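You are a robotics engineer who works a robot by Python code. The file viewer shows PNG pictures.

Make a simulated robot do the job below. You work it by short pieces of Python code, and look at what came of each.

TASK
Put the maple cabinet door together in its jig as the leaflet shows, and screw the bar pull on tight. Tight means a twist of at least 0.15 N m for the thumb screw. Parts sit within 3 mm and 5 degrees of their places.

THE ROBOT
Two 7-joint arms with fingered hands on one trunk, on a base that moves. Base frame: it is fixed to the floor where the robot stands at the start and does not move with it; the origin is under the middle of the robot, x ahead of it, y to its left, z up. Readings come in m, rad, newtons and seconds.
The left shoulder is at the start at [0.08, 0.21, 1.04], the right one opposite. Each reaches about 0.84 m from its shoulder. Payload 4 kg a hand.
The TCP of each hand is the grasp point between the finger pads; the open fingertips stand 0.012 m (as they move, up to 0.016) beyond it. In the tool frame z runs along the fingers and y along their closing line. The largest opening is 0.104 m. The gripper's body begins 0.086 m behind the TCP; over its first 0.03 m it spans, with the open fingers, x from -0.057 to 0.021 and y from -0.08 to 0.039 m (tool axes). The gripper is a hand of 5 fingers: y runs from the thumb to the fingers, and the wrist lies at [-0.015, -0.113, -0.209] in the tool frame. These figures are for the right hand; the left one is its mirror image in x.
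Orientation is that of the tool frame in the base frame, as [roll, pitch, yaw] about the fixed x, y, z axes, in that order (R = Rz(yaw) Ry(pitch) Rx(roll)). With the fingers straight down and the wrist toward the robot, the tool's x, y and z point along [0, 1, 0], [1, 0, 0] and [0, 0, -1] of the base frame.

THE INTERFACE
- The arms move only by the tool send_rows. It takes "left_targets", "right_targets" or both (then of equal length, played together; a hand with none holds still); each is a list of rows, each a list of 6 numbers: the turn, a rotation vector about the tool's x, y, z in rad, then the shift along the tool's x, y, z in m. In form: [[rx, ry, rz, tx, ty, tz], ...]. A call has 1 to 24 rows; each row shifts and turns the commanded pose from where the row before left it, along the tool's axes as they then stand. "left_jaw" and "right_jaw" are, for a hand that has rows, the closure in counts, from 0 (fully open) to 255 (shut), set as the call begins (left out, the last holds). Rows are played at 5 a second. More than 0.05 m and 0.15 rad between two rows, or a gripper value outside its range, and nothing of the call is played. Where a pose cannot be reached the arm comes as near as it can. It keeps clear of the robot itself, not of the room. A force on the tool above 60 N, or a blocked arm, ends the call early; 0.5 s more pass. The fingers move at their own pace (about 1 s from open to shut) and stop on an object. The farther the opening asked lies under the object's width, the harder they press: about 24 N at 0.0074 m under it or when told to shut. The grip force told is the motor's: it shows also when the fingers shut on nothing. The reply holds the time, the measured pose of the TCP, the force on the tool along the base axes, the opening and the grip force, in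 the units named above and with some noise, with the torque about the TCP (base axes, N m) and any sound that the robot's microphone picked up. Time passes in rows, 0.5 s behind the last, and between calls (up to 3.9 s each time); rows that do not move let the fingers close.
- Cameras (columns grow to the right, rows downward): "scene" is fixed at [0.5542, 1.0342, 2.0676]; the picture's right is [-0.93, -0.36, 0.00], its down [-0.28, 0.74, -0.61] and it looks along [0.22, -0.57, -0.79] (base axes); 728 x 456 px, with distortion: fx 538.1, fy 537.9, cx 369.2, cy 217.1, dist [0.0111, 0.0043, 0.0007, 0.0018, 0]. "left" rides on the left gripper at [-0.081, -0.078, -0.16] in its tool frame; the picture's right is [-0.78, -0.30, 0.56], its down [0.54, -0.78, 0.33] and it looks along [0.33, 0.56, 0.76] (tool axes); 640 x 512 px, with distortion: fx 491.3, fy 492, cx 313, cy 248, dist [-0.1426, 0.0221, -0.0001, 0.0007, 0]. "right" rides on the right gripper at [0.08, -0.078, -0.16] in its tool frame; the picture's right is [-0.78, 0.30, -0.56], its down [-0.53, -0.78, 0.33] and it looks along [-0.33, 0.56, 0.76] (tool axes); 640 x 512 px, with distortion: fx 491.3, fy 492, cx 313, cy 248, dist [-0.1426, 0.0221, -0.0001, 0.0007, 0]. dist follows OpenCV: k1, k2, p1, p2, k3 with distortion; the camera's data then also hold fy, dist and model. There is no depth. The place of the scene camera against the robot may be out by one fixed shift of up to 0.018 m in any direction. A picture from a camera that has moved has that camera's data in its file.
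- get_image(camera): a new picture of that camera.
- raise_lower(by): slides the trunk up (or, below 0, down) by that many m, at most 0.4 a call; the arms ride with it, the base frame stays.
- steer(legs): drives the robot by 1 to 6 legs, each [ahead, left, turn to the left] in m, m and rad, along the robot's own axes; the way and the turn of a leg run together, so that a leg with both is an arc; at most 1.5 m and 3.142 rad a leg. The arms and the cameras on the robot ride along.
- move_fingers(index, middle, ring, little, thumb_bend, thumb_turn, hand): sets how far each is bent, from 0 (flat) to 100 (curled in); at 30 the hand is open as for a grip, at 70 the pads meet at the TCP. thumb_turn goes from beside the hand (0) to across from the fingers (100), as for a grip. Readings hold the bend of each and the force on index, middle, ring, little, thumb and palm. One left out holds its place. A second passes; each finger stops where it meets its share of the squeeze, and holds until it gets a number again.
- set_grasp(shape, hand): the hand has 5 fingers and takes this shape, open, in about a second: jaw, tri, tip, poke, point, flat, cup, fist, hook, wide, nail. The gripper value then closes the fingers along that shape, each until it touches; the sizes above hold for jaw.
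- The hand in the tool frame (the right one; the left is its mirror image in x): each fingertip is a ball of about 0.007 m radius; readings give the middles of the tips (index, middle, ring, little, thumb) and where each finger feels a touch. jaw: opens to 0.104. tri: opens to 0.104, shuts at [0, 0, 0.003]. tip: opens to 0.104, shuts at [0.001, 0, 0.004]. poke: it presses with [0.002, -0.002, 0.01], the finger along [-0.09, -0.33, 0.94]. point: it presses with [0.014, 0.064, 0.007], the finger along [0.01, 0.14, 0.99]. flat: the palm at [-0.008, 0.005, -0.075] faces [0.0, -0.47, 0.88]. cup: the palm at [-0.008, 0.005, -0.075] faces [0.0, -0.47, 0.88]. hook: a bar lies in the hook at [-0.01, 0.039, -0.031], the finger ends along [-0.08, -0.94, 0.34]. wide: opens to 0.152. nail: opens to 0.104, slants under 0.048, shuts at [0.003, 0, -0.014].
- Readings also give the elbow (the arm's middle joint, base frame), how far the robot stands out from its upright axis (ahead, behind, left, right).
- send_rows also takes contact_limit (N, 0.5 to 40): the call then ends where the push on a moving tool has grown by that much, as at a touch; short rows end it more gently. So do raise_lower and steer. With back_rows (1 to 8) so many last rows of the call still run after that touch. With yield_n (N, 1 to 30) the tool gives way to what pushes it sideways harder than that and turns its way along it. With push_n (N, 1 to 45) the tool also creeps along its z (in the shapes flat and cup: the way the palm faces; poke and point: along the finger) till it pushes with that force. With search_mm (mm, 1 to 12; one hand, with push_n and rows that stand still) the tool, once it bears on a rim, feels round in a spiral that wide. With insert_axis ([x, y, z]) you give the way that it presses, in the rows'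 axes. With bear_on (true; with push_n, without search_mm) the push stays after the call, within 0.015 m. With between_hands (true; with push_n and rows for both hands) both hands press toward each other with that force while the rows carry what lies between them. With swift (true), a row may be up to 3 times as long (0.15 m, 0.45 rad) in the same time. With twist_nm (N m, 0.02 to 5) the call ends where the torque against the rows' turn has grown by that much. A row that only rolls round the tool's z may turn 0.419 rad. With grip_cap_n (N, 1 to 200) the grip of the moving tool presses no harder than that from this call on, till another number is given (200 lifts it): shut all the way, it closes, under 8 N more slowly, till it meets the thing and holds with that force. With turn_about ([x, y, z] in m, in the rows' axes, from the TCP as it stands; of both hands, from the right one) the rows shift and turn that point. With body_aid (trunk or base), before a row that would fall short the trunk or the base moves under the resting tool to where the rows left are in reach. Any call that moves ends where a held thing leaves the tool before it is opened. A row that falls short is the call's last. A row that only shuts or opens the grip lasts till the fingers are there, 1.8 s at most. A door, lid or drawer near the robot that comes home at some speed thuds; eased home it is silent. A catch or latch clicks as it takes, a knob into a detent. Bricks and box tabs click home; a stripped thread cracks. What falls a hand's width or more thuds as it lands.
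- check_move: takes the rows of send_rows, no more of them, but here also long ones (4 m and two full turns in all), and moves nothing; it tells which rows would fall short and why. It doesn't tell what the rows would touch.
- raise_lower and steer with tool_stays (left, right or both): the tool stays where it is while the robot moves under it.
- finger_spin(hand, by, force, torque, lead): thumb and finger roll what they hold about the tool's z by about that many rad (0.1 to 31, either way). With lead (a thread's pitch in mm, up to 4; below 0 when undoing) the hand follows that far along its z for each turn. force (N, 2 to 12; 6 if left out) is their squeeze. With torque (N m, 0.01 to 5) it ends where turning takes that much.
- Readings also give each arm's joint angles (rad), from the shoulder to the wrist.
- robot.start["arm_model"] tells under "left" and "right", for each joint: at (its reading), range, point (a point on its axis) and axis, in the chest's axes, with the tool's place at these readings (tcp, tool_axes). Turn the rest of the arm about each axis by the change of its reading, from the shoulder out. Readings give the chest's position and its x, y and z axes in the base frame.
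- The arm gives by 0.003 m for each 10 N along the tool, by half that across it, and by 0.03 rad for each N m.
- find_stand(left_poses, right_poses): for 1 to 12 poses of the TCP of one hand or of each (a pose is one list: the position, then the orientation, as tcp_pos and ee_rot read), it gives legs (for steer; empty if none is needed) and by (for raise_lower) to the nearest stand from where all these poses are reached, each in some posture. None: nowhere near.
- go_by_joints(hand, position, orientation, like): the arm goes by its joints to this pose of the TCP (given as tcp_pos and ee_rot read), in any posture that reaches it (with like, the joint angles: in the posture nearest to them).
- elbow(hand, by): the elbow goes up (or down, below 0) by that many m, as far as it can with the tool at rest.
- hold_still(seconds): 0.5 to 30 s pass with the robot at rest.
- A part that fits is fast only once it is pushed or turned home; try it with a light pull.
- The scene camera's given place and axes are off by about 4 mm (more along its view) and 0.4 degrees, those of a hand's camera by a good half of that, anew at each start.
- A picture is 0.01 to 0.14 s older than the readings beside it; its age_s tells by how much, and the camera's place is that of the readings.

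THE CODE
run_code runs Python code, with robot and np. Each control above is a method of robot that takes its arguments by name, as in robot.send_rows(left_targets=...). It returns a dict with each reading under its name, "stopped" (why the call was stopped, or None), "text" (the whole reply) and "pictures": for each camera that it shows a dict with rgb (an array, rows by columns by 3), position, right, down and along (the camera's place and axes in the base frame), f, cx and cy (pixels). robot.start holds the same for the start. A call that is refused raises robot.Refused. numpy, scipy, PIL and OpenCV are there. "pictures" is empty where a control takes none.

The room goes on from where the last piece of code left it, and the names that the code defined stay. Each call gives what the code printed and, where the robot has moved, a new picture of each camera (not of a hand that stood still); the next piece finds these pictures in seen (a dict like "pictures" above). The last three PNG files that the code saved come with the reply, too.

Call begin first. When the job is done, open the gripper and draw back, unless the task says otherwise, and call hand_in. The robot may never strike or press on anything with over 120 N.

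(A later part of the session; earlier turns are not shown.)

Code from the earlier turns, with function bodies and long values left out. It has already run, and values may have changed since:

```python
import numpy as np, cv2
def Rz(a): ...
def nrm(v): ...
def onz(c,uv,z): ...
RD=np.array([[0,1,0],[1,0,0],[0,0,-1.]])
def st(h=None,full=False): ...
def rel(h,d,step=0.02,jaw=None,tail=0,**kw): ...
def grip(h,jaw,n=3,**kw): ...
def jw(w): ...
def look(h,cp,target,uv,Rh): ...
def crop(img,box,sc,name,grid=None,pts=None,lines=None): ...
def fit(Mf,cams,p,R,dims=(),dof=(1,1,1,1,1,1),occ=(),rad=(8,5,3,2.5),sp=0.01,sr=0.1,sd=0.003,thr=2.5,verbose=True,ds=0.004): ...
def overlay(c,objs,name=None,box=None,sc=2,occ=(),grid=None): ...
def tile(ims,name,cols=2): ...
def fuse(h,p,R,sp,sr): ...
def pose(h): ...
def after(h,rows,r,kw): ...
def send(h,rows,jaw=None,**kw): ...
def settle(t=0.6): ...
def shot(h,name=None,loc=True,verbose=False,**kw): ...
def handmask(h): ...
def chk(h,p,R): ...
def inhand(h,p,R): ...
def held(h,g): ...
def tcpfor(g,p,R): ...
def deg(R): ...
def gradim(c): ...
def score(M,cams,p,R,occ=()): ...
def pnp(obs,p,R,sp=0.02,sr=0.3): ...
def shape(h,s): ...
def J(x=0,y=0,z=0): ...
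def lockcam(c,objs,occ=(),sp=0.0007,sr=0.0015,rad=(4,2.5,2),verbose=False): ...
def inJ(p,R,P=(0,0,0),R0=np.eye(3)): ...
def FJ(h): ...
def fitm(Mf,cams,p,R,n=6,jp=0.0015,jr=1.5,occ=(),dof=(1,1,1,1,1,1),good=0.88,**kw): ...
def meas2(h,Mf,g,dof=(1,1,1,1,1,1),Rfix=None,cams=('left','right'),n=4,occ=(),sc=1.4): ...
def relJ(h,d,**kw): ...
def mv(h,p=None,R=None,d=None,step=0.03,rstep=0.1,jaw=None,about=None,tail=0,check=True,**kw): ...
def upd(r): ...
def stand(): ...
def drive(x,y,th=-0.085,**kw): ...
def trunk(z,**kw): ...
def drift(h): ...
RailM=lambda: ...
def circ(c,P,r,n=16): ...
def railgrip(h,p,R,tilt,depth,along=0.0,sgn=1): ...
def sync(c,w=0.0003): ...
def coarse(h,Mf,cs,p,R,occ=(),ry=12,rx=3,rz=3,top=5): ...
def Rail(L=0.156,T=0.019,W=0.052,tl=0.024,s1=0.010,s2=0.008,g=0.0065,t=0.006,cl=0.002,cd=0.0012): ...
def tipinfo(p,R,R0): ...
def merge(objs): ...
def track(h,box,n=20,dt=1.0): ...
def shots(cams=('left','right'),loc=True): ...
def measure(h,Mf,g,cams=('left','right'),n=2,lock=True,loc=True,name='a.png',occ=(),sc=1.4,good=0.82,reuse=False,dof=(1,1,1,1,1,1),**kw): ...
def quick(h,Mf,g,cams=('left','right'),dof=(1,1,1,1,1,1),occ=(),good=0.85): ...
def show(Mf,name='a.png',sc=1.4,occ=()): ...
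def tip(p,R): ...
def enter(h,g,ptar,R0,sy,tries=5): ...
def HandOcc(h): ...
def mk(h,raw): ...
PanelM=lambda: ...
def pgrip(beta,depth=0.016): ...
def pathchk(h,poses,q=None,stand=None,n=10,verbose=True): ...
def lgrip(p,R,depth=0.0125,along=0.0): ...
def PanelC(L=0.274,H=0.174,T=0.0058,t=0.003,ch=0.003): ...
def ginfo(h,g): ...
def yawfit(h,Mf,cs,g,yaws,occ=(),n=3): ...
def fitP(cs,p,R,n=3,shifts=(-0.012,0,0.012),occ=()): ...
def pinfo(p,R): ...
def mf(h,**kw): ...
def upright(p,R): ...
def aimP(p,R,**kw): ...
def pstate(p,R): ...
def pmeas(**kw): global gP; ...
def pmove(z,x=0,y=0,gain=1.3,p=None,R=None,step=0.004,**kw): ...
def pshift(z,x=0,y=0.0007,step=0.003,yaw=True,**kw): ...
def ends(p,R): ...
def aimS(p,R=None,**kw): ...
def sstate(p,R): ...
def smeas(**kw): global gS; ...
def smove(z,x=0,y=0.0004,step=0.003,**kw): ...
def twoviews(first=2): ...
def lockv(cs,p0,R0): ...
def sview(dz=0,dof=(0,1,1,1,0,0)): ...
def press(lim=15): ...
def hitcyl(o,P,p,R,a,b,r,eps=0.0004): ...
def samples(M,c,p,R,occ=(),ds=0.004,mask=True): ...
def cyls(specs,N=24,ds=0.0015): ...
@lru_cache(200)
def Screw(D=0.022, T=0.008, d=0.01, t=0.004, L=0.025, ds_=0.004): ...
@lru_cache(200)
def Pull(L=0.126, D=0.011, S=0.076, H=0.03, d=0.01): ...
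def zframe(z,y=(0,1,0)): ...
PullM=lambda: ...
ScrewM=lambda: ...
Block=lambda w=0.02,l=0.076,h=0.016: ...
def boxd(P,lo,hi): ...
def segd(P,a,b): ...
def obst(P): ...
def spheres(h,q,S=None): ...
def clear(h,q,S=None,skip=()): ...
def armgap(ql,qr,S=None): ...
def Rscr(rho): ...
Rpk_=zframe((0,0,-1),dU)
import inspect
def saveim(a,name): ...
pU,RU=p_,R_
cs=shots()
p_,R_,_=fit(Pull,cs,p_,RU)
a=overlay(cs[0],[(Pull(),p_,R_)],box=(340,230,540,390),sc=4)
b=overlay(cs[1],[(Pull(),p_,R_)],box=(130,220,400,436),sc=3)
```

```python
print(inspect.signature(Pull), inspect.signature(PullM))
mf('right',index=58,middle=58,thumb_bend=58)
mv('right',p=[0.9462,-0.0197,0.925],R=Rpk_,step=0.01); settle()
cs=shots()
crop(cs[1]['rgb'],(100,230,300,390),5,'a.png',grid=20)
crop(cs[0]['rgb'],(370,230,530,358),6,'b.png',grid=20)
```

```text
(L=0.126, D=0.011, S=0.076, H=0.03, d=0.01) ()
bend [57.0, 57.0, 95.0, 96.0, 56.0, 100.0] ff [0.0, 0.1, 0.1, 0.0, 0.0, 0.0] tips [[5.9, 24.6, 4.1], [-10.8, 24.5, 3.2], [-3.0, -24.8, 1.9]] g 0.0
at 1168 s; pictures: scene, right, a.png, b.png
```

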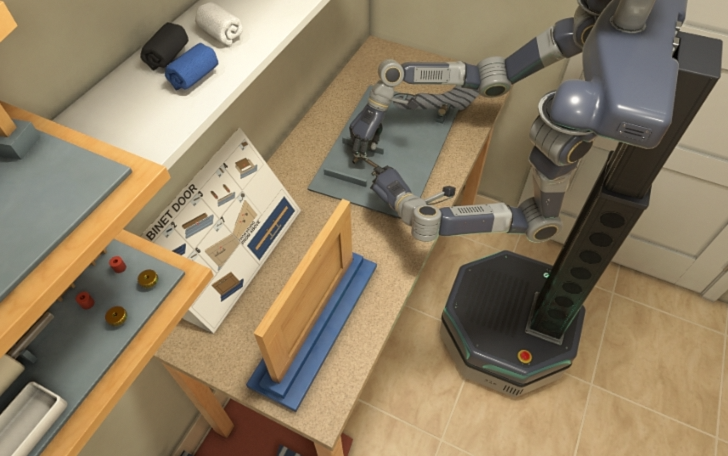

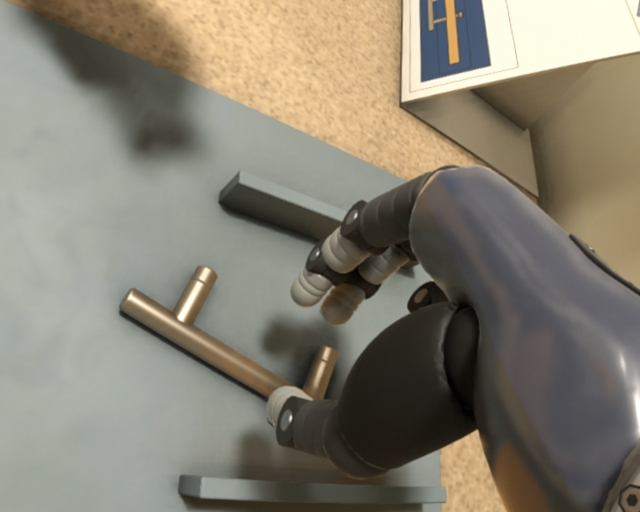

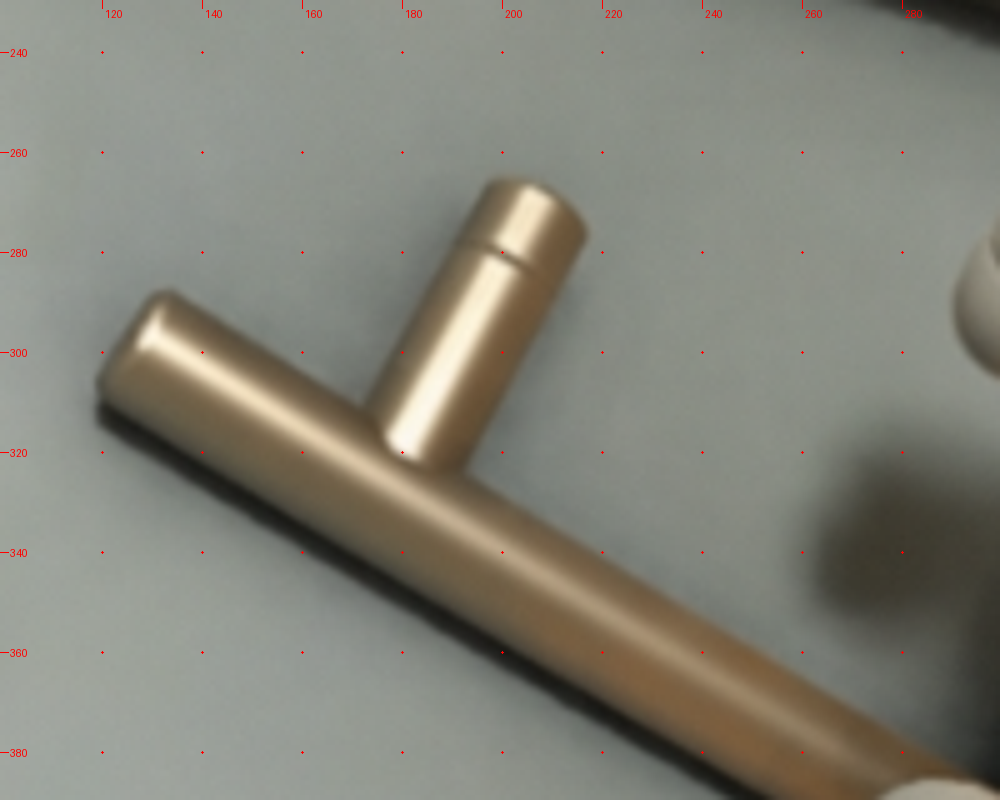

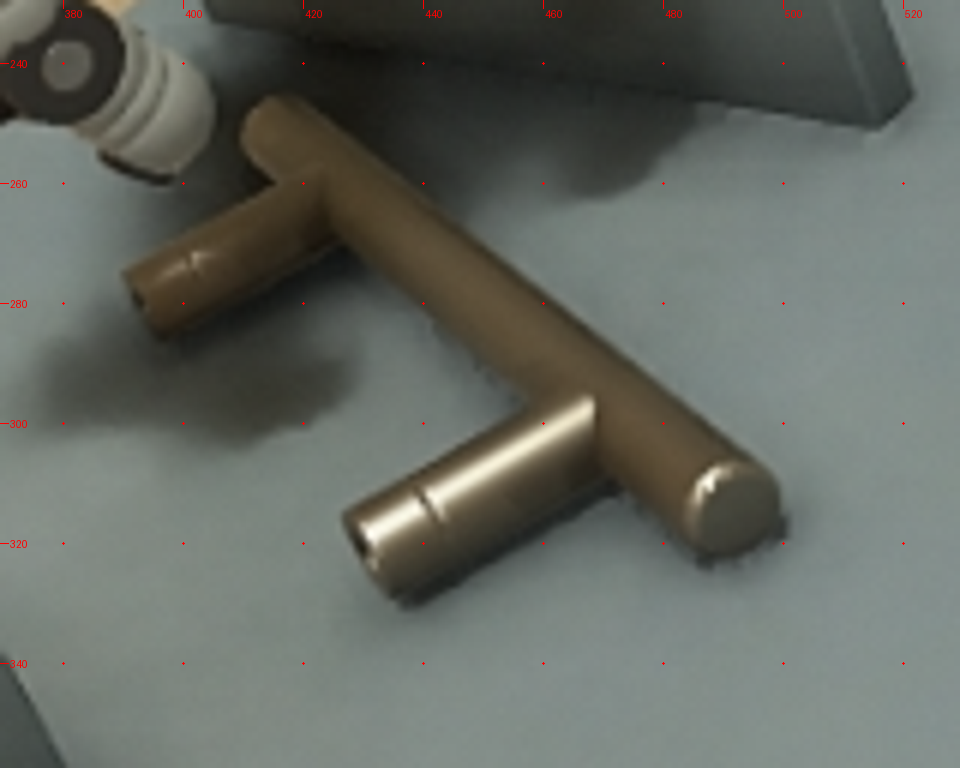

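```python
p_,R_,_=fit(PullM,cs,pU+[-0.001,-0.003,0],RU,dof=(1,1,1,1,0,0))
p_,R_,dm=fit(Pull,cs,p_,R_,dims=(0.128,0.012,0.076,0.032,0.011),dof=(1,1,1,1,0,0),rad=(3,2))
print(dm,R_.round(3))
a=overlay(cs[1],[(Pull(*dm),p_,R_)],box=(100,230,360,438),sc=4)
b=overlay(cs[0],[(Pull(*dm),p_,R_)],box=(370,230,530,358),sc=6)
tile([a,b],'a.png')
for c in cs: print(np.linalg.norm(c['position']-p_), (p_-c['position'])@c['along'])
```

```text
fit p [ 0.9445 -0.0227  0.8753] dp [-0.5  0.  -1.1] drot(obj,deg) [-2.6  0.   0. ] dims [] res [(207, 0.45), (150, 0.73)]
fit p [ 0.9446 -0.0227  0.8759] dp [0.1 0.  0.6] drot(obj,deg) [0.16 0.   0.  ] dims [0.1281 0.0112 0.0766 0.0319 0.0111] res [(197, 0.2), (145, 0.12)]
[0.1281 0.0112 0.0766 0.0319 0.0111] [[ 0.     0.938  0.347]
 [ 0.    -0.347  0.938]
 [ 1.     0.     0.   ]]
0.36943566347200457 0.3553292857623514
0.23717550945111537 0.22792487860657873
at 1168 s; pictures: none, as the robot has not moved
```

```python
import functools
@functools.lru_cache(None)
def PullM(): return Pull(0.128,0.011,0.076,0.032,0.011)
pU,RU=p_,R_
dU=RU[:,2]; Rpk_=zframe(np.array([0,0,-1.]),dU); print(Rpk_.round(3))
mv('right',p=[pU[0],pU[1],0.95],R=Rpk_,step=0.01); settle()
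shape('right','nail'); st('right',True)
print(jw(0.021))
grip('right',jw(0.021),4); st('right',True)
```

```text
[[-0.938  0.347  0.   ]
 [ 0.347  0.938  0.   ]
 [ 0.     0.    -1.   ]]
right p [ 0.9445 -0.0228  0.9498] z [-0.     0.001 -1.   ] y [0.346 0.938 0.001] F [-0.2, 1.3, -0.6] T [-0.02, -0.03, 0.0] open 0.0934 g 0.2 ff [0.1, 0.0, 0.0, 0.1, 0.0, 0.1]
   q [-0.126, 0.857, -0.471, 0.955, 0.801, -1.271, -0.787] elbow [0.6576, -0.2726, 1.0886] bend [31.0, 90.0, 95.0, 96.0, 30.0, 98.0] 
   tips [[0.0003, 0.0585, 0.0024], [-0.008, -0.0034, -0.0425], [-0.0246, -0.0068, -0.0547], [-0.0355, -0.0075, -0.0619], [0.0002, -0.0591, 0.0024]] 
base [0.3731, -0.0665, -0.04] chest [0.3759, -0.066, 1.2994] t 1170.9
204
right p [ 0.9445 -0.0228  0.9498] z [-0.     0.001 -1.   ] y [0.346 0.938 0.001] F [-0.7, -0.3, 0.4] T [0.02, -0.02, 0.0] open 0.0207 g 0.2 ff [0.1, 0.0, 0.1, 0.1, 0.1, 0.0]
   q [-0.126, 0.857, -0.471, 0.955, 0.801, -1.271, -0.787] elbow [0.6576, -0.2726, 1.0886] bend [72.0, 93.0, 95.0, 96.0, 50.0, 100.0] 
   tips [[0.0019, 0.0185, -0.0126], [-0.0082, -0.0043, -0.0464], [-0.0246, -0.0068, -0.0547], [-0.0355, -0.0075, -0.0619], [0.0012, -0.0179, -0.0149]] 
base [0.3731, -0.0665, -0.04] chest [0.3759, -0.066, 1.2994] t 1173.5
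at 1174 s; pictures: scene, right
```

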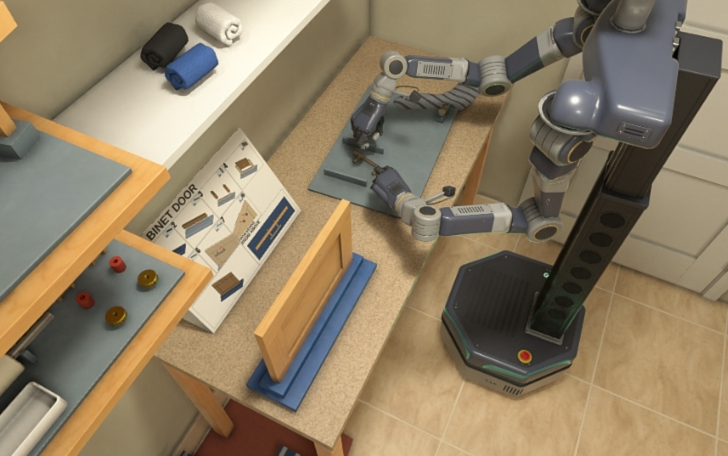

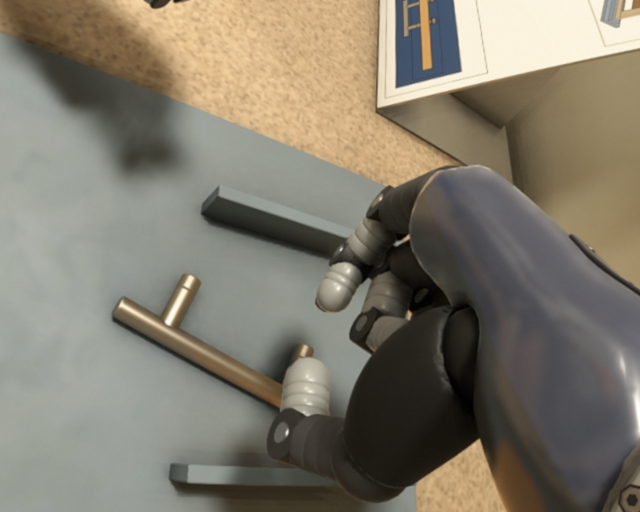

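```python
cs=shots()
crop(cs[0]['rgb'],(280,60,540,340),3.5,'a.png',grid=20)
crop(cs[1]['rgb'],(220,200,440,512),3,'b.png',grid=20)
```

```text
at 1174 s; pictures: a.png, b.png
```

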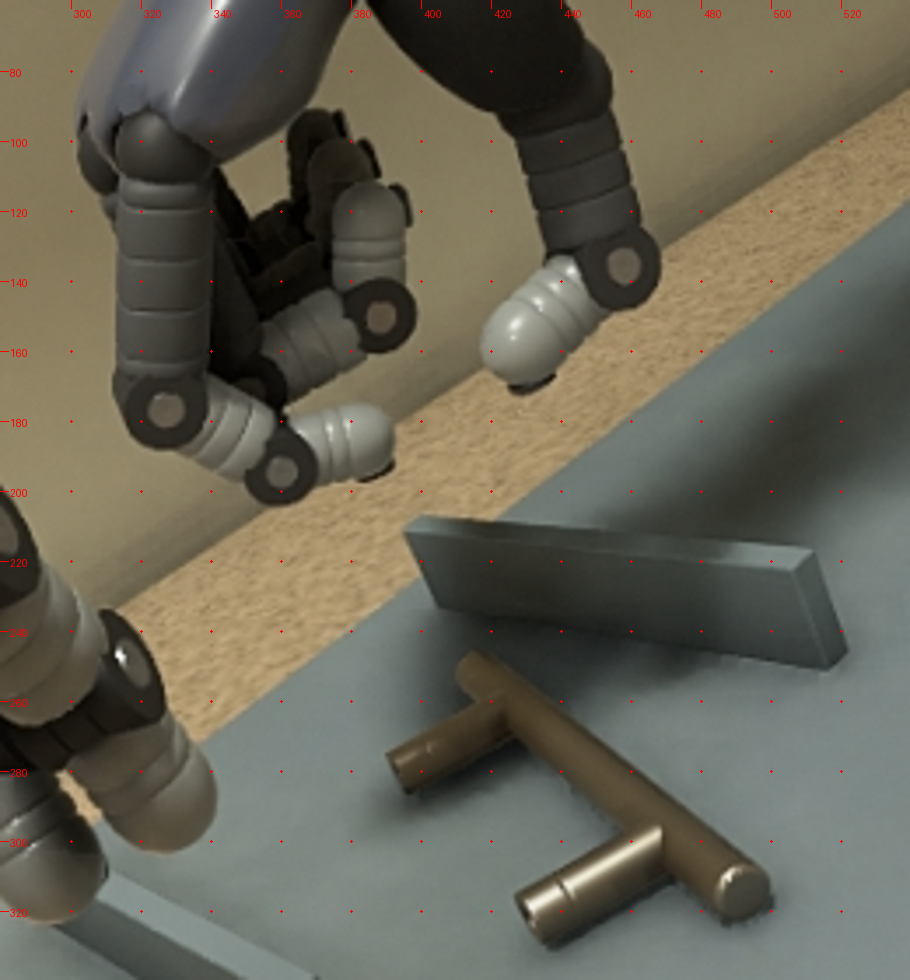

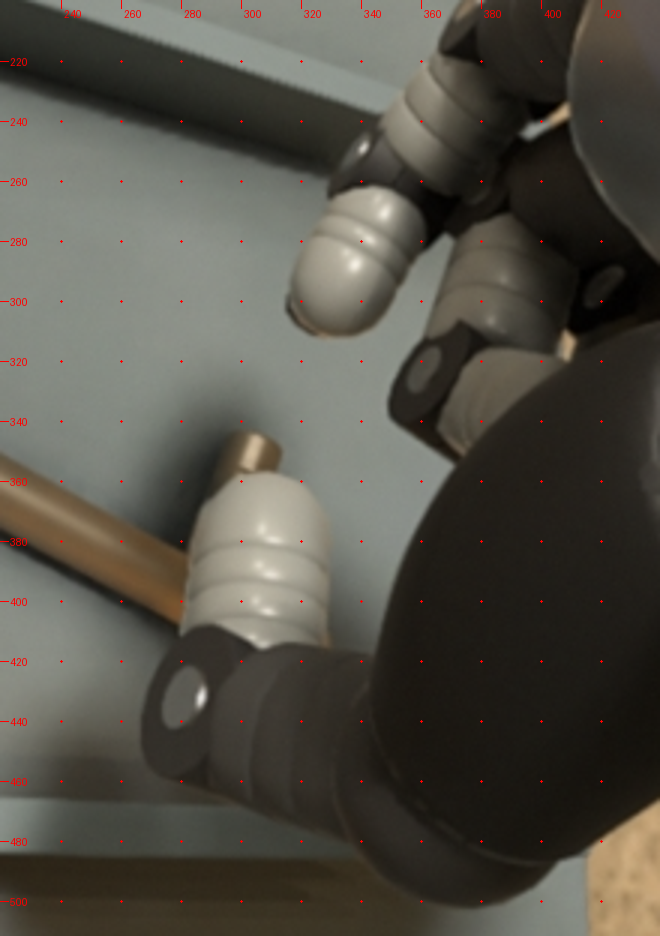

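```python
shape('right','tri'); grip('right',jw(0.022),4)
mv('right',p=[pU[0],pU[1],0.895],R=Rpk_,step=0.01); settle()
mv('right',p=[pU[0],pU[1],0.8845],R=Rpk_,step=0.002); settle(); st('right',True)
for b in (63,65,66,67):
    mf('right',index=b,middle=b,thumb_bend=b); st('right')
```

```text
right p [ 0.9448 -0.0228  0.8841] z [-0. -0. -1.] y [ 0.349  0.937 -0.   ] F [0.2, -0.2, 1.0] T [0.02, 0.03, 0.0] open 0.0216 g 0.1 ff [0.0, 0.1, 0.0, 0.0, 0.0, 0.0]
   q [-0.157, 0.812, -0.461, 0.799, 0.815, -1.115, -0.897] elbow [0.6463, -0.2648, 1.0816] bend [62.0, 61.0, 95.0, 96.0, 62.0, 100.0] 
   tips [[0.008, 0.0168, 0.0039], [-0.009, 0.0179, 0.0045], [-0.0246, -0.0068, -0.0547], [-0.036, -0.0086, -0.0616], [-0.0003, -0.0184, 0.0035]] 
base [0.3731, -0.0665, -0.04] chest [0.3759, -0.066, 1.2994] t 1180.9
bend [62.0, 63.0, 95.0, 96.0, 62.0, 100.0] ff [0.1, 0.0, 0.1, 0.1, 0.0, 0.1] tips [[6.3, 16.7, 4.2], [-10.6, 15.6, 4.0], [0.6, -16.5, 3.8]] g 0.0
right p [ 0.9448 -0.0228  0.8841] z [-0. -0. -1.] y [ 0.349  0.937 -0.   ] F [0.4, 0.0, -0.2] T [0.01, -0.01, -0.01] open 0.019 g 0.0 ff [0.1, 0.0, 0.1, 0.1, 0.0, 0.1]
bend [65.0, 65.0, 95.0, 96.0, 64.0, 100.0] ff [0.0, 0.0, 0.0, 0.0, 0.0, 0.0] tips [[6.1, 14.1, 3.9], [-11.4, 13.5, 3.6], [1.6, -14.4, 2.9]] g 0.0
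right p [ 0.9448 -0.0228  0.8841] z [-0. -0. -1.] y [ 0.349  0.937 -0.   ] F [-0.4, -0.8, -0.5] T [0.02, 0.02, 0.0] open 0.0139 g 0.0 ff [0.0, 0.0, 0.0, 0.0, 0.0, 0.0]
bend [65.0, 66.0, 95.0, 96.0, 65.0, 100.0] ff [0.0, 0.0, 0.0, 0.1, 0.0, 0.0] tips [[6.1, 12.5, 4.1], [-11.4, 13.5, 3.6], [1.0, -12.3, 3.3]] g 0.0
right p [ 0.9448 -0.0228  0.8841] z [-0. -0. -1.] y [ 0.349  0.937 -0.   ] F [0.0, 0.1, 0.2] T [-0.01, 0.02, 0.03] open 0.0117 g 0.0 ff [0.0, 0.0, 0.0, 0.1, 0.0, 0.0]
bend [66.0, 67.0, 95.0, 96.0, 66.0, 100.0] ff [0.2, 0.3, 0.0, 0.1, 0.0, 0.1] tips [[5.3, 11.2, 4.5], [-11.2, 11.6, 3.9], [0.6, -12.4, 3.6]] g 0.3
right p [ 0.9448 -0.0228  0.8841] z [-0. -0. -1.] y [ 0.349  0.937 -0.   ] F [-0.5, 0.7, 0.1] T [0.01, 0.0, 0.01] open 0.0092 g 0.3 ff [0.2, 0.3, 0.0, 0.1, 0.0, 0.1]
at 1185 s; pictures: scene, right
```

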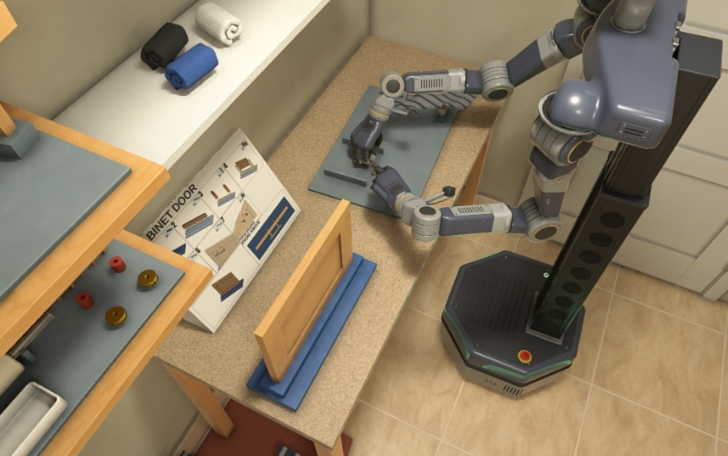

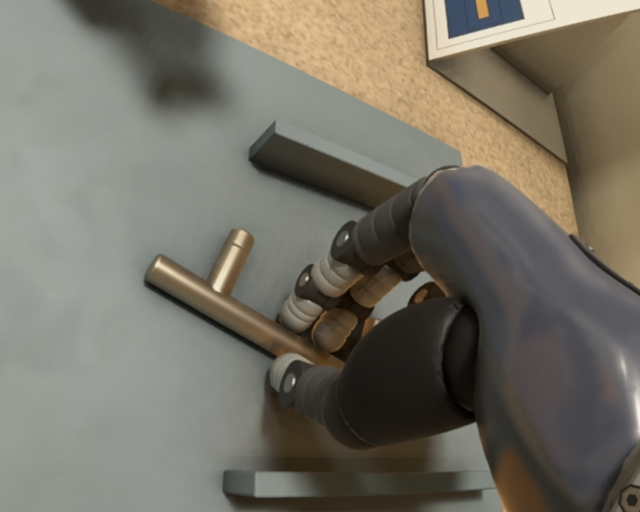

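```python
print(cs[0]['position'].round(3))
pl,Rl=pose('left')
for cp in ([0.70,0.20,1.04],[0.72,0.22,1.02],[0.68,0.22,1.05]):
    p,R=look('left',cp,[0.79,-0.01,0.876],(480,260),Rl)
    print(cp,p.round(3),R.round(2).tolist())
    q,w,m=pathchk('left',[(p,R)])
    print(clear('left',q))
```

```text
[0.681 0.159 1.059]
[0.7, 0.2, 1.04] [0.81  0.102 0.913] [[0.74, 0.67, -0.02], [0.53, -0.6, -0.6], [-0.41, 0.43, -0.8]]
left [0.81  0.102 0.913] err 0.0000 margin 0.40 q [ 0.88  0.17 -0.36  1.42  1.24 -1.61 -1.11] elbow [0.48  0.169 1.001]
(0.047, 'table', 15)
[0.72, 0.22, 1.02] [0.82  0.102 0.902] [[0.78, 0.62, -0.07], [0.43, -0.62, -0.66], [-0.45, 0.49, -0.75]]
left [0.82  0.102 0.902] err 0.0000 margin 0.42 q [ 1.02  0.31 -0.64  1.21  1.44 -1.58 -1.19] elbow [0.496 0.21  1.009]
(0.023, 'door', 20)
[0.68, 0.22, 1.05] [0.796 0.124 0.927] [[0.74, 0.67, 0.02], [0.54, -0.58, -0.6], [-0.39, 0.46, -0.8]]
left [0.796 0.124 0.927] err 0.0000 margin 0.32 q [ 0.93  0.15 -0.31  1.48  1.25 -1.69 -1.13] elbow [0.475 0.163 1.   ]
(0.06, 'table', 15)
at 1185 s; pictures: none, as the robot has not moved
```

```python
YE=-0.03
qr,_,_=pathchk('right',[([0.83,-0.02,0.884],Rpk_),([0.83,YE,0.884],RD),([0.766,YE,0.884],RD)])
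for cp in ([0.62,0.22,1.12],[0.60,0.20,1.14],[0.66,0.25,1.12]):
    p,R=look('left',cp,[0.79,-0.03,0.876],(480,260),Rl)
    print(cp,p.round(3),R.round(2).tolist())
    q,w,m=pathchk('left',[(p,R)])
    print(clear('left',q),armgap(q,qr))
```

```text
right [ 0.83  -0.02   0.884] err 0.0000 margin 0.78 q [-0.05  0.46 -0.57  1.35  0.64 -1.23 -0.69] elbow [ 0.56  -0.291  1.023]
right [ 0.83  -0.03   0.884] err 0.0000 margin 0.66 q [-0.35  0.35 -0.54  1.48 -0.3  -1.35  0.85] elbow [ 0.528 -0.264  1.012]
right [ 0.766 -0.03   0.884] err 0.0000 margin 0.59 q [-0.4   0.19 -0.57  1.65 -0.41 -1.41  0.91] elbow [ 0.484 -0.277  1.002]
[0.62, 0.22, 1.12] [0.746 0.149 0.99 ] [[0.68, 0.73, 0.09], [0.66, -0.55, -0.52], [-0.33, 0.41, -0.85]]
left [0.746 0.149 0.99 ] err 0.0000 margin 0.15 q [ 0.98  0.04 -0.16  1.86  1.2  -1.86 -0.96] elbow [0.456 0.136 0.999]
(0.127, 'table', 15) 0.08275435272283865
[0.6, 0.2, 1.14] [0.73  0.145 1.007] [[0.64, 0.76, 0.13], [0.72, -0.53, -0.46], [-0.28, 0.38, -0.88]]
left [0.73  0.145 1.007] err 0.0000 margin 0.14 q [ 0.86 -0.02 -0.01  2.02  1.16 -1.87 -0.91] elbow [0.445 0.12  1.   ]
(0.146, 'table', 15) 0.0662460424634505
[0.66, 0.25, 1.12] [0.77  0.161 0.987] [[0.72, 0.69, -0.01], [0.57, -0.6, -0.56], [-0.39, 0.4, -0.83]]
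left [0.77  0.161 0.987] err 0.0000 margin 0.18 q [ 1.23  0.24 -0.54  1.66  1.31 -1.83 -0.92] elbow [0.474 0.194 1.004]
(0.085, 'door', 18) 0.11080065410175455
at 1185 s; pictures: none, as the robot has not moved
```

```python
p,R=look('left',[0.65,0.24,1.12],[0.79,-0.03,0.876],(480,260),Rl)
mv('left',p=p,R=R,step=0.02); settle()
mv('right',p=[pU[0],pU[1],0.8838],R=Rpk_,step=0.002); settle()
mf('right',index=68,middle=68,thumb_bend=68); st('right')
r=rel('right',[-0.04,0.006,0],step=0.004); settle(); st('right',True)
cs=shots()
p_,R_,_=fit(PullM,cs[1:],pU+[-0.04,0.006,0],RU,dof=(1,1,1,1,0,0))
print(inhand('right',p_,R_))
tile([overlay(c,[(PullM(),p_,R_)],sc=1.3) for c in cs],'a.png')
```

```text
bend [67.0, 68.0, 95.0, 96.0, 68.0, 100.0] ff [0.7, 2.2, 0.0, 0.1, 3.0, 0.0] tips [[6.8, 10.9, 4.1], [-11.2, 9.8, 2.9], [-0.7, -9.8, 2.7]] g 3.0
right p [ 0.9448 -0.0226  0.8836] z [ 0.    -0.001 -1.   ] y [ 0.349  0.937 -0.001] F [-0.5, -0.1, 1.4] T [0.03, -0.02, 0.02] open 0.0077 g 3.0 ff [0.7, 2.2, 0.0, 0.1, 3.0, 0.0]
right p [ 0.905  -0.0162  0.8832] z [ 0.    -0.001 -1.   ] y [ 0.35   0.937 -0.001] F [0.4, 1.2, 1.5] T [-0.02, -0.02, 0.02] open 0.0088 g 2.4 ff [1.1, 2.2, 0.0, 0.1, 1.7, 0.0]
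   q [-0.131, 0.677, -0.487, 1.018, 0.744, -1.155, -0.799] elbow [0.6159, -0.2775, 1.056] bend [66.0, 68.0, 95.0, 96.0, 67.0, 100.0] 
   tips [[0.0068, 0.0109, 0.0042], [-0.0119, 0.0086, 0.0042], [-0.0246, -0.0068, -0.0547], [-0.036, -0.0086, -0.0616], [0.0007, -0.0124, 0.0028]] 
base [0.3731, -0.0665, -0.04] chest [0.3756, -0.0655, 1.2994] t 1193.1
fit p [ 0.9064 -0.0148  0.8643] dp [  1.8   1.9 -11.5] drot(obj,deg) [-3.73  0.    0.  ] dims [] res [(75, 0.15)]
(array([-0.0013,  0.0017,  0.0188]), array([[ 0.0002, -0.9982, -0.0607],
       [-0.0015, -0.0607,  0.9982],
       [-1.    , -0.0001, -0.0015]]))
at 1193 s; pictures: scene, right, left, a.png
```

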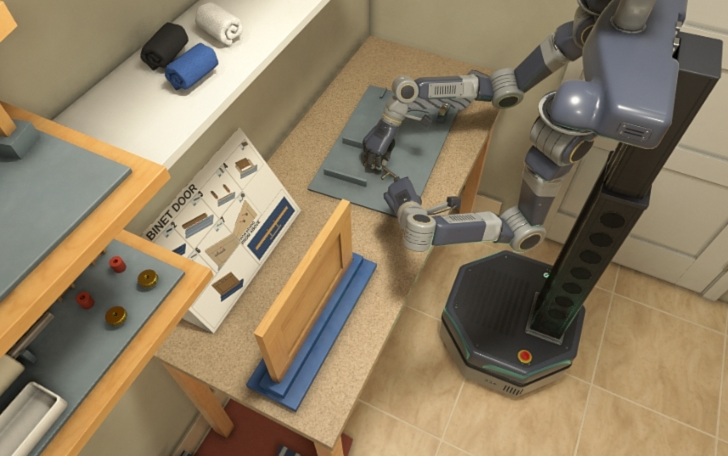

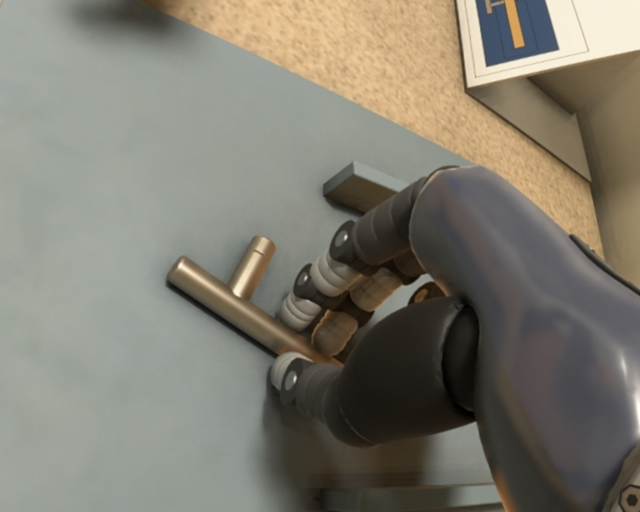

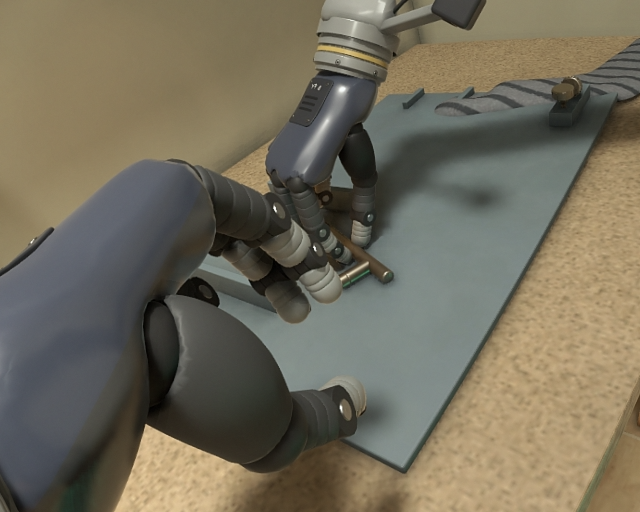

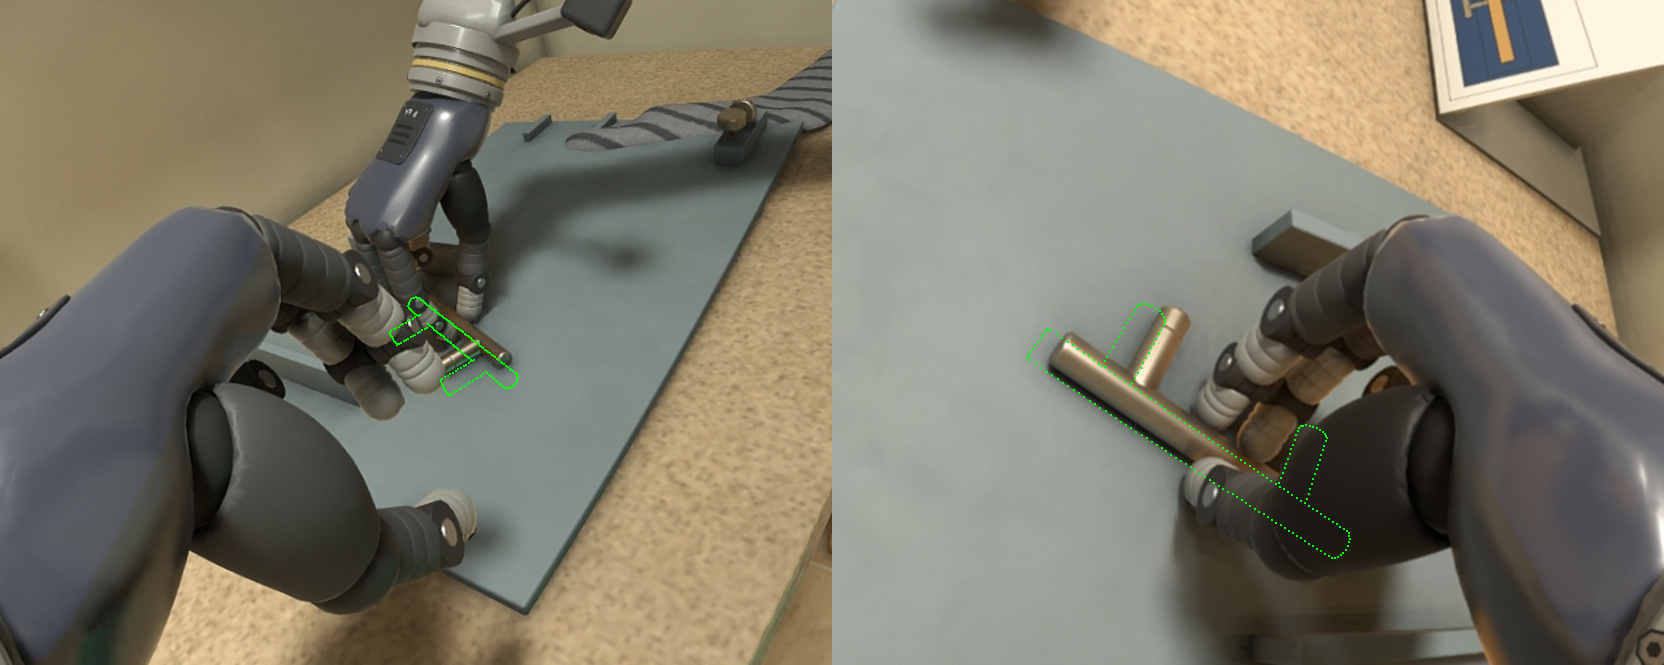

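```python
def fitU(cs,p0,R0,rad=(8,5,3,2.5)):
    p0=np.array([p0[0],p0[1],0.876]); return fit(PullM,cs,p0,R0,dof=(1,1,0,1,0,0),rad=rad)[:2]
def RUof(Rt,dy=0):
    d=Rz(dy)@Rt[:,1]; d[2]=0; d=nrm(d); x=np.array([0,0,1.]); return np.c_[x,np.cross(d,x),d]
p,R=pose('right')
p_,R_=fitU(cs,p-R[:,0]*0.011,RUof(R,-3)); print(inhand('right',p_,R_)[0])
mv('right',p=[0.845,-0.012,0.8838],R=Rpk_,step=0.005); 
Rm=Rz(-35)@Rpk_
mv('right',p=[0.835,-0.015,0.8838],R=Rm,step=0.004,rstep=0.04); settle(); st('right',True)
cs=shots()
p,R=pose('right')
p_,R_=fitU(cs,p-R[:,0]*0.017,RUof(R,0)); print(inhand('right',p_,R_))
tile([overlay(c,[(PullM(),p_,R_)],sc=1.3) for c in cs],'a.png')
```

```text
fit p [ 0.9141 -0.0193  0.8762] dp [-0.9  0.4  0.2] drot(obj,deg) [1.31 0.   0.  ] dims [] res [(134, 0.59), (77, 0.87)]
[-0.01    0.0001  0.0069]
right p [ 0.836  -0.0154  0.8849] z [ 0.004 -0.    -1.   ] y [0.82  0.572 0.003] F [0.7, 0.9, 0.7] T [-0.01, -0.03, -0.02] open 0.016 g 0.5 ff [0.0, 0.9, 0.1, 0.0, 0.0, 0.0]
   q [-0.215, 0.333, -0.497, 1.496, 0.115, -1.141, 0.072] elbow [0.5259, -0.2755, 1.0123] bend [68.0, 70.0, 95.0, 96.0, 69.0, 100.0] 
   tips [[0.0062, 0.0097, 0.004], [-0.0094, 0.0093, 0.0017], [-0.0246, -0.0068, -0.0547], [-0.036, -0.0086, -0.0616], [-0.0014, -0.0203, 0.0044]] 
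base [0.3731, -0.0665, -0.04] chest [0.3751, -0.0653, 1.2998] t 1200.0
fit p [ 0.8444 -0.0272  0.8776] dp [-1.3  1.9  1.6] drot(obj,deg) [1.73 0.   0.  ] dims [] res [(160, 0.87), (37, 1.07)]
(array([-0.0147, -0.    ,  0.0079]), array([[-0.0016, -0.9995,  0.0302],
       [ 0.0035,  0.0302,  0.9995],
       [-1.    ,  0.0017,  0.0034]]))
at 1200 s; pictures: scene, right, a.png
```

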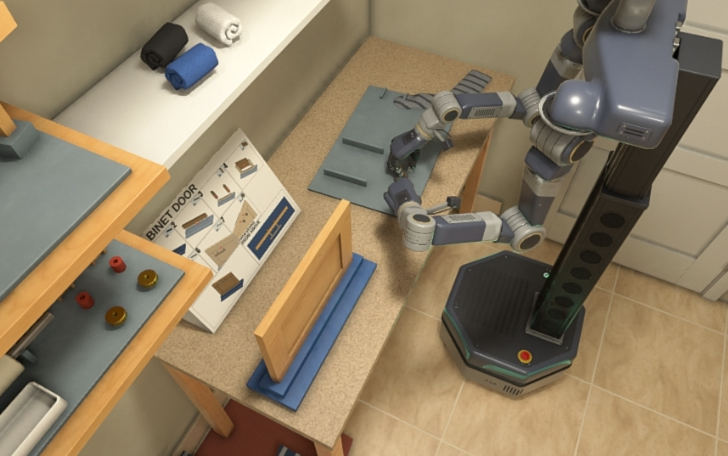

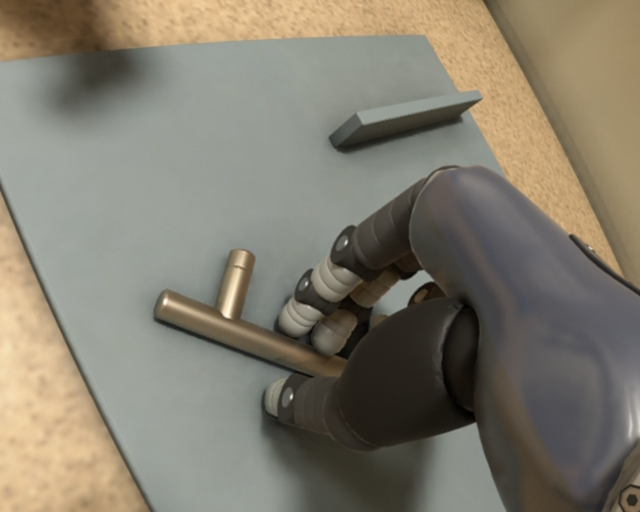

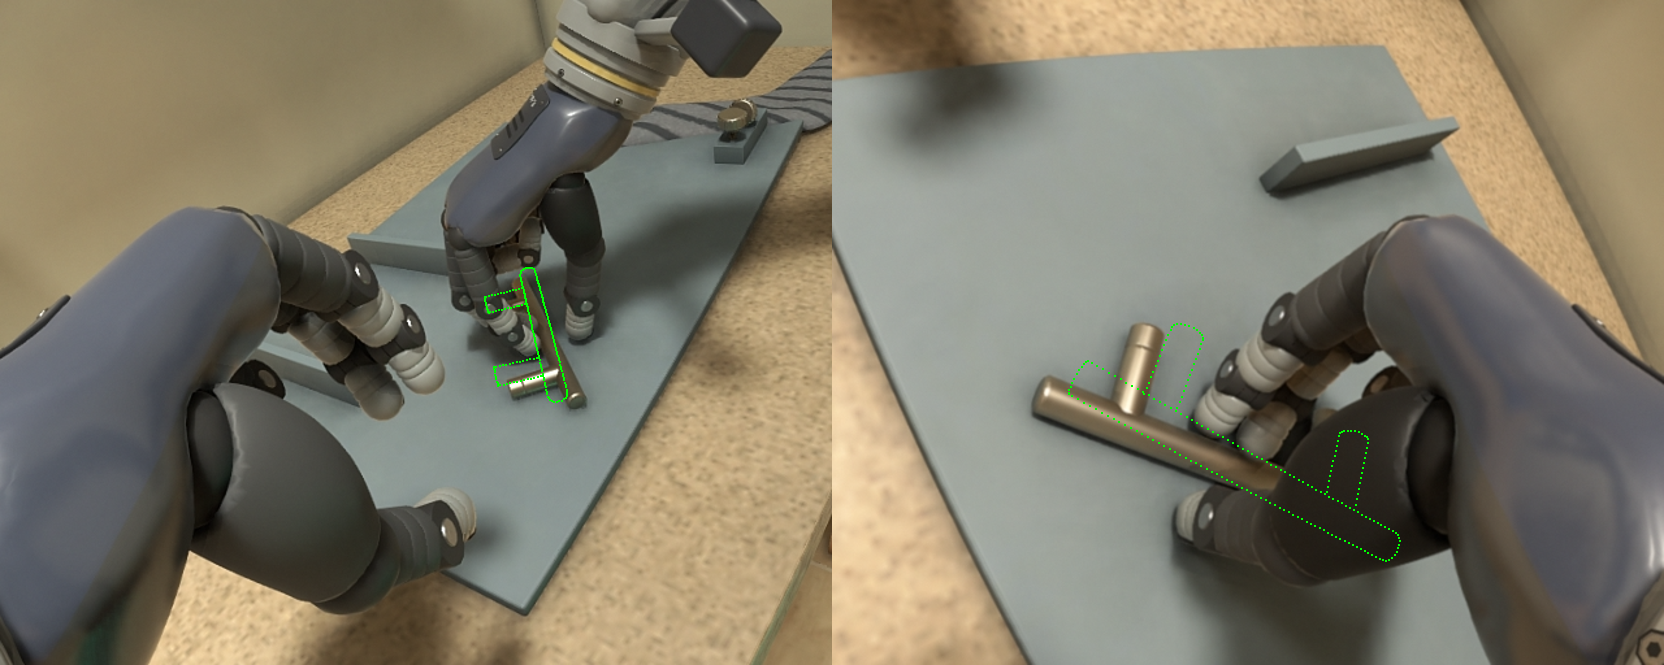

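```python
rel('right',[0,0,0.002],step=0.002)
mf('right',index=60,middle=60,thumb_bend=60)
rel('right',[0,0,0.03],step=0.01); settle(); st('right',True)
cs=shots()
def guessU(c,uvA,uvB):
    # uvA: bar end on the pull's +? side, uvB: post end
    return onz(c,uvA,0.876),onz(c,uvB,0.876)
saveim(cs[1]['rgb'],'a.png')
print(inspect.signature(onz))
best=None
p,R=pose('right')
for dy in (5,10,15):
  for dx in (-0.008,-0.002,0.004):
    p0=p+R[:,0]*dx-R[:,1]*0.004; p0[2]=0.876
    p_,R_,_=fit(PullM,cs,p0,RUof(R,dy),dof=(1,1,0,1,0,0),verbose=False)
    s=score(PullM(),cs,p_,R_) if False else None
    print(dy,dx,p_.round(4),np.degrees(np.arctan2(R_[1,2],R_[0,2])).round(1))
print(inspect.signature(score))
```

```text
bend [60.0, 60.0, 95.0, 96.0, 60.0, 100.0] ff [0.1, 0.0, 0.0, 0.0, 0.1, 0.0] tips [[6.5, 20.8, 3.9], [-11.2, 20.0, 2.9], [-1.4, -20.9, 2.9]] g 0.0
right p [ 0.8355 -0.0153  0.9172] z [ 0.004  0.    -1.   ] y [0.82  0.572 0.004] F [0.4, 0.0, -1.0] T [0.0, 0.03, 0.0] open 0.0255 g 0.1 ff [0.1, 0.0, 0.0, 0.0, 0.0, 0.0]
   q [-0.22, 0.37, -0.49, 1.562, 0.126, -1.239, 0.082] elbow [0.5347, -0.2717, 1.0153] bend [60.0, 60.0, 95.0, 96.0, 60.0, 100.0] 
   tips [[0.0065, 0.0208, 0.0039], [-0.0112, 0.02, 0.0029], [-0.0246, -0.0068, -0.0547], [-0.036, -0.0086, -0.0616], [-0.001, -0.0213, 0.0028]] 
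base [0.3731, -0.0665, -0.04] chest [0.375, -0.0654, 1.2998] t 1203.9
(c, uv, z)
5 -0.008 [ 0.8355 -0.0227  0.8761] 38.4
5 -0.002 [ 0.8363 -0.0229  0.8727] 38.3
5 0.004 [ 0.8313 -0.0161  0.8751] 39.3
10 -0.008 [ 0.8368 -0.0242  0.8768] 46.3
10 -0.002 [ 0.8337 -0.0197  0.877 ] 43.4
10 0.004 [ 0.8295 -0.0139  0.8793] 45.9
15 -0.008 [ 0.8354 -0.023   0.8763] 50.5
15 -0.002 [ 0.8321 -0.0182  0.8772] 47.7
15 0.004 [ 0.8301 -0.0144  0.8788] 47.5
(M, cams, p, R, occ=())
at 1204 s; pictures: scene, right, a.png
```

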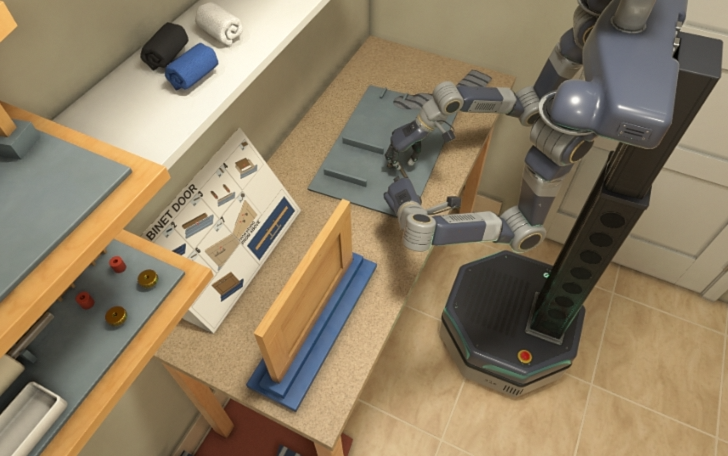

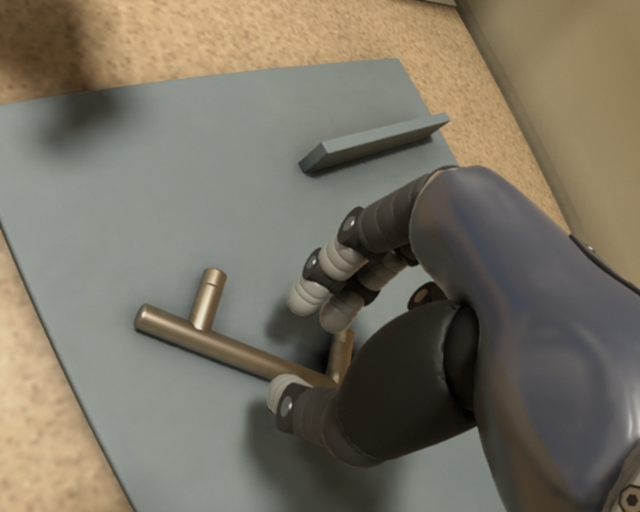

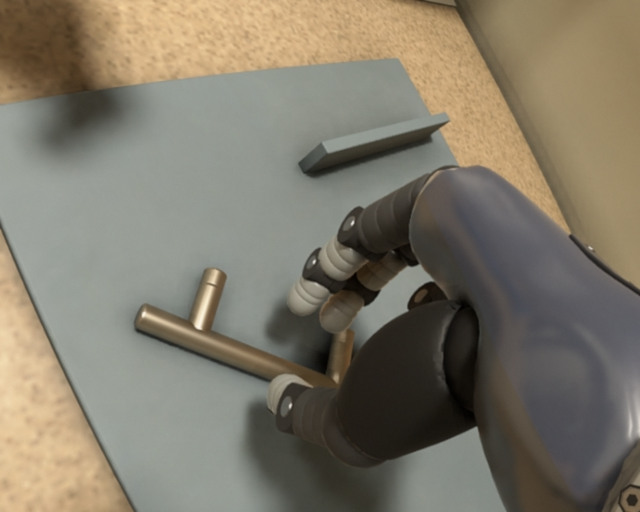

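```python
def RUy(yaw): return RUof(Rz(yaw)@RD)
def yawU(R): return float(np.degrees(np.arctan2(R[1,2],R[0,2])))
def findU(cs,p0,yaw,span=0.008,dys=(-8,0,8),z=0.876):
    res=[]
    for dy in dys:
        for a in (-span,0,span):
            for b in (-span*0.6,0,span*0.6):
                R0=RUy(yaw+dy); pp=np.array([p0[0],p0[1],z])+R0[:,1]*a+R0[:,2]*b
                try: p_,R_,_=fit(PullM,cs,pp,R0,dof=(0,1,1,1,0,0),verbose=False,rad=(8,4))
                except Exception as e: continue
                s=score(PullM(),cs,p_,R_); res.append((np.mean(s),p_,R_))
    res.sort(key=lambda t:-t[0]); s,p_,R_=res[0]
    p_,R_,_=fit(PullM,cs,p_,R_,dof=(0,1,1,1,0,0),rad=(3,2))
    print('score',score(PullM(),cs,p_,R_),'p',p_.round(4),'yaw %.1f'%yawU(R_)); return p_,R_
import time; t0=time.time()
pU,RU=findU(cs,[0.832,-0.018],45); print(time.time()-t0)
tile([overlay(c,[(PullM(),pU,RU)],sc=1.3) for c in cs],'a.png')
crop(cs[0]['rgb'],(360,260,560,490),4,'b.png',grid=20)
crop(cs[1]['rgb'],(0,200,200,512),3,'c.png',grid=20)
```

```text
fit p [ 0.8394 -0.0205  0.876 ] dp [0.  0.1 0. ] drot(obj,deg) [-0.09  0.    0.  ] dims [] res [(216, 0.24), (136, 0.23)]
score 0.9489048006981029 p [ 0.8394 -0.0205  0.876 ] yaw 42.8
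4.4845123291015625
at 1204 s; pictures: a.png, b.png, c.png
```

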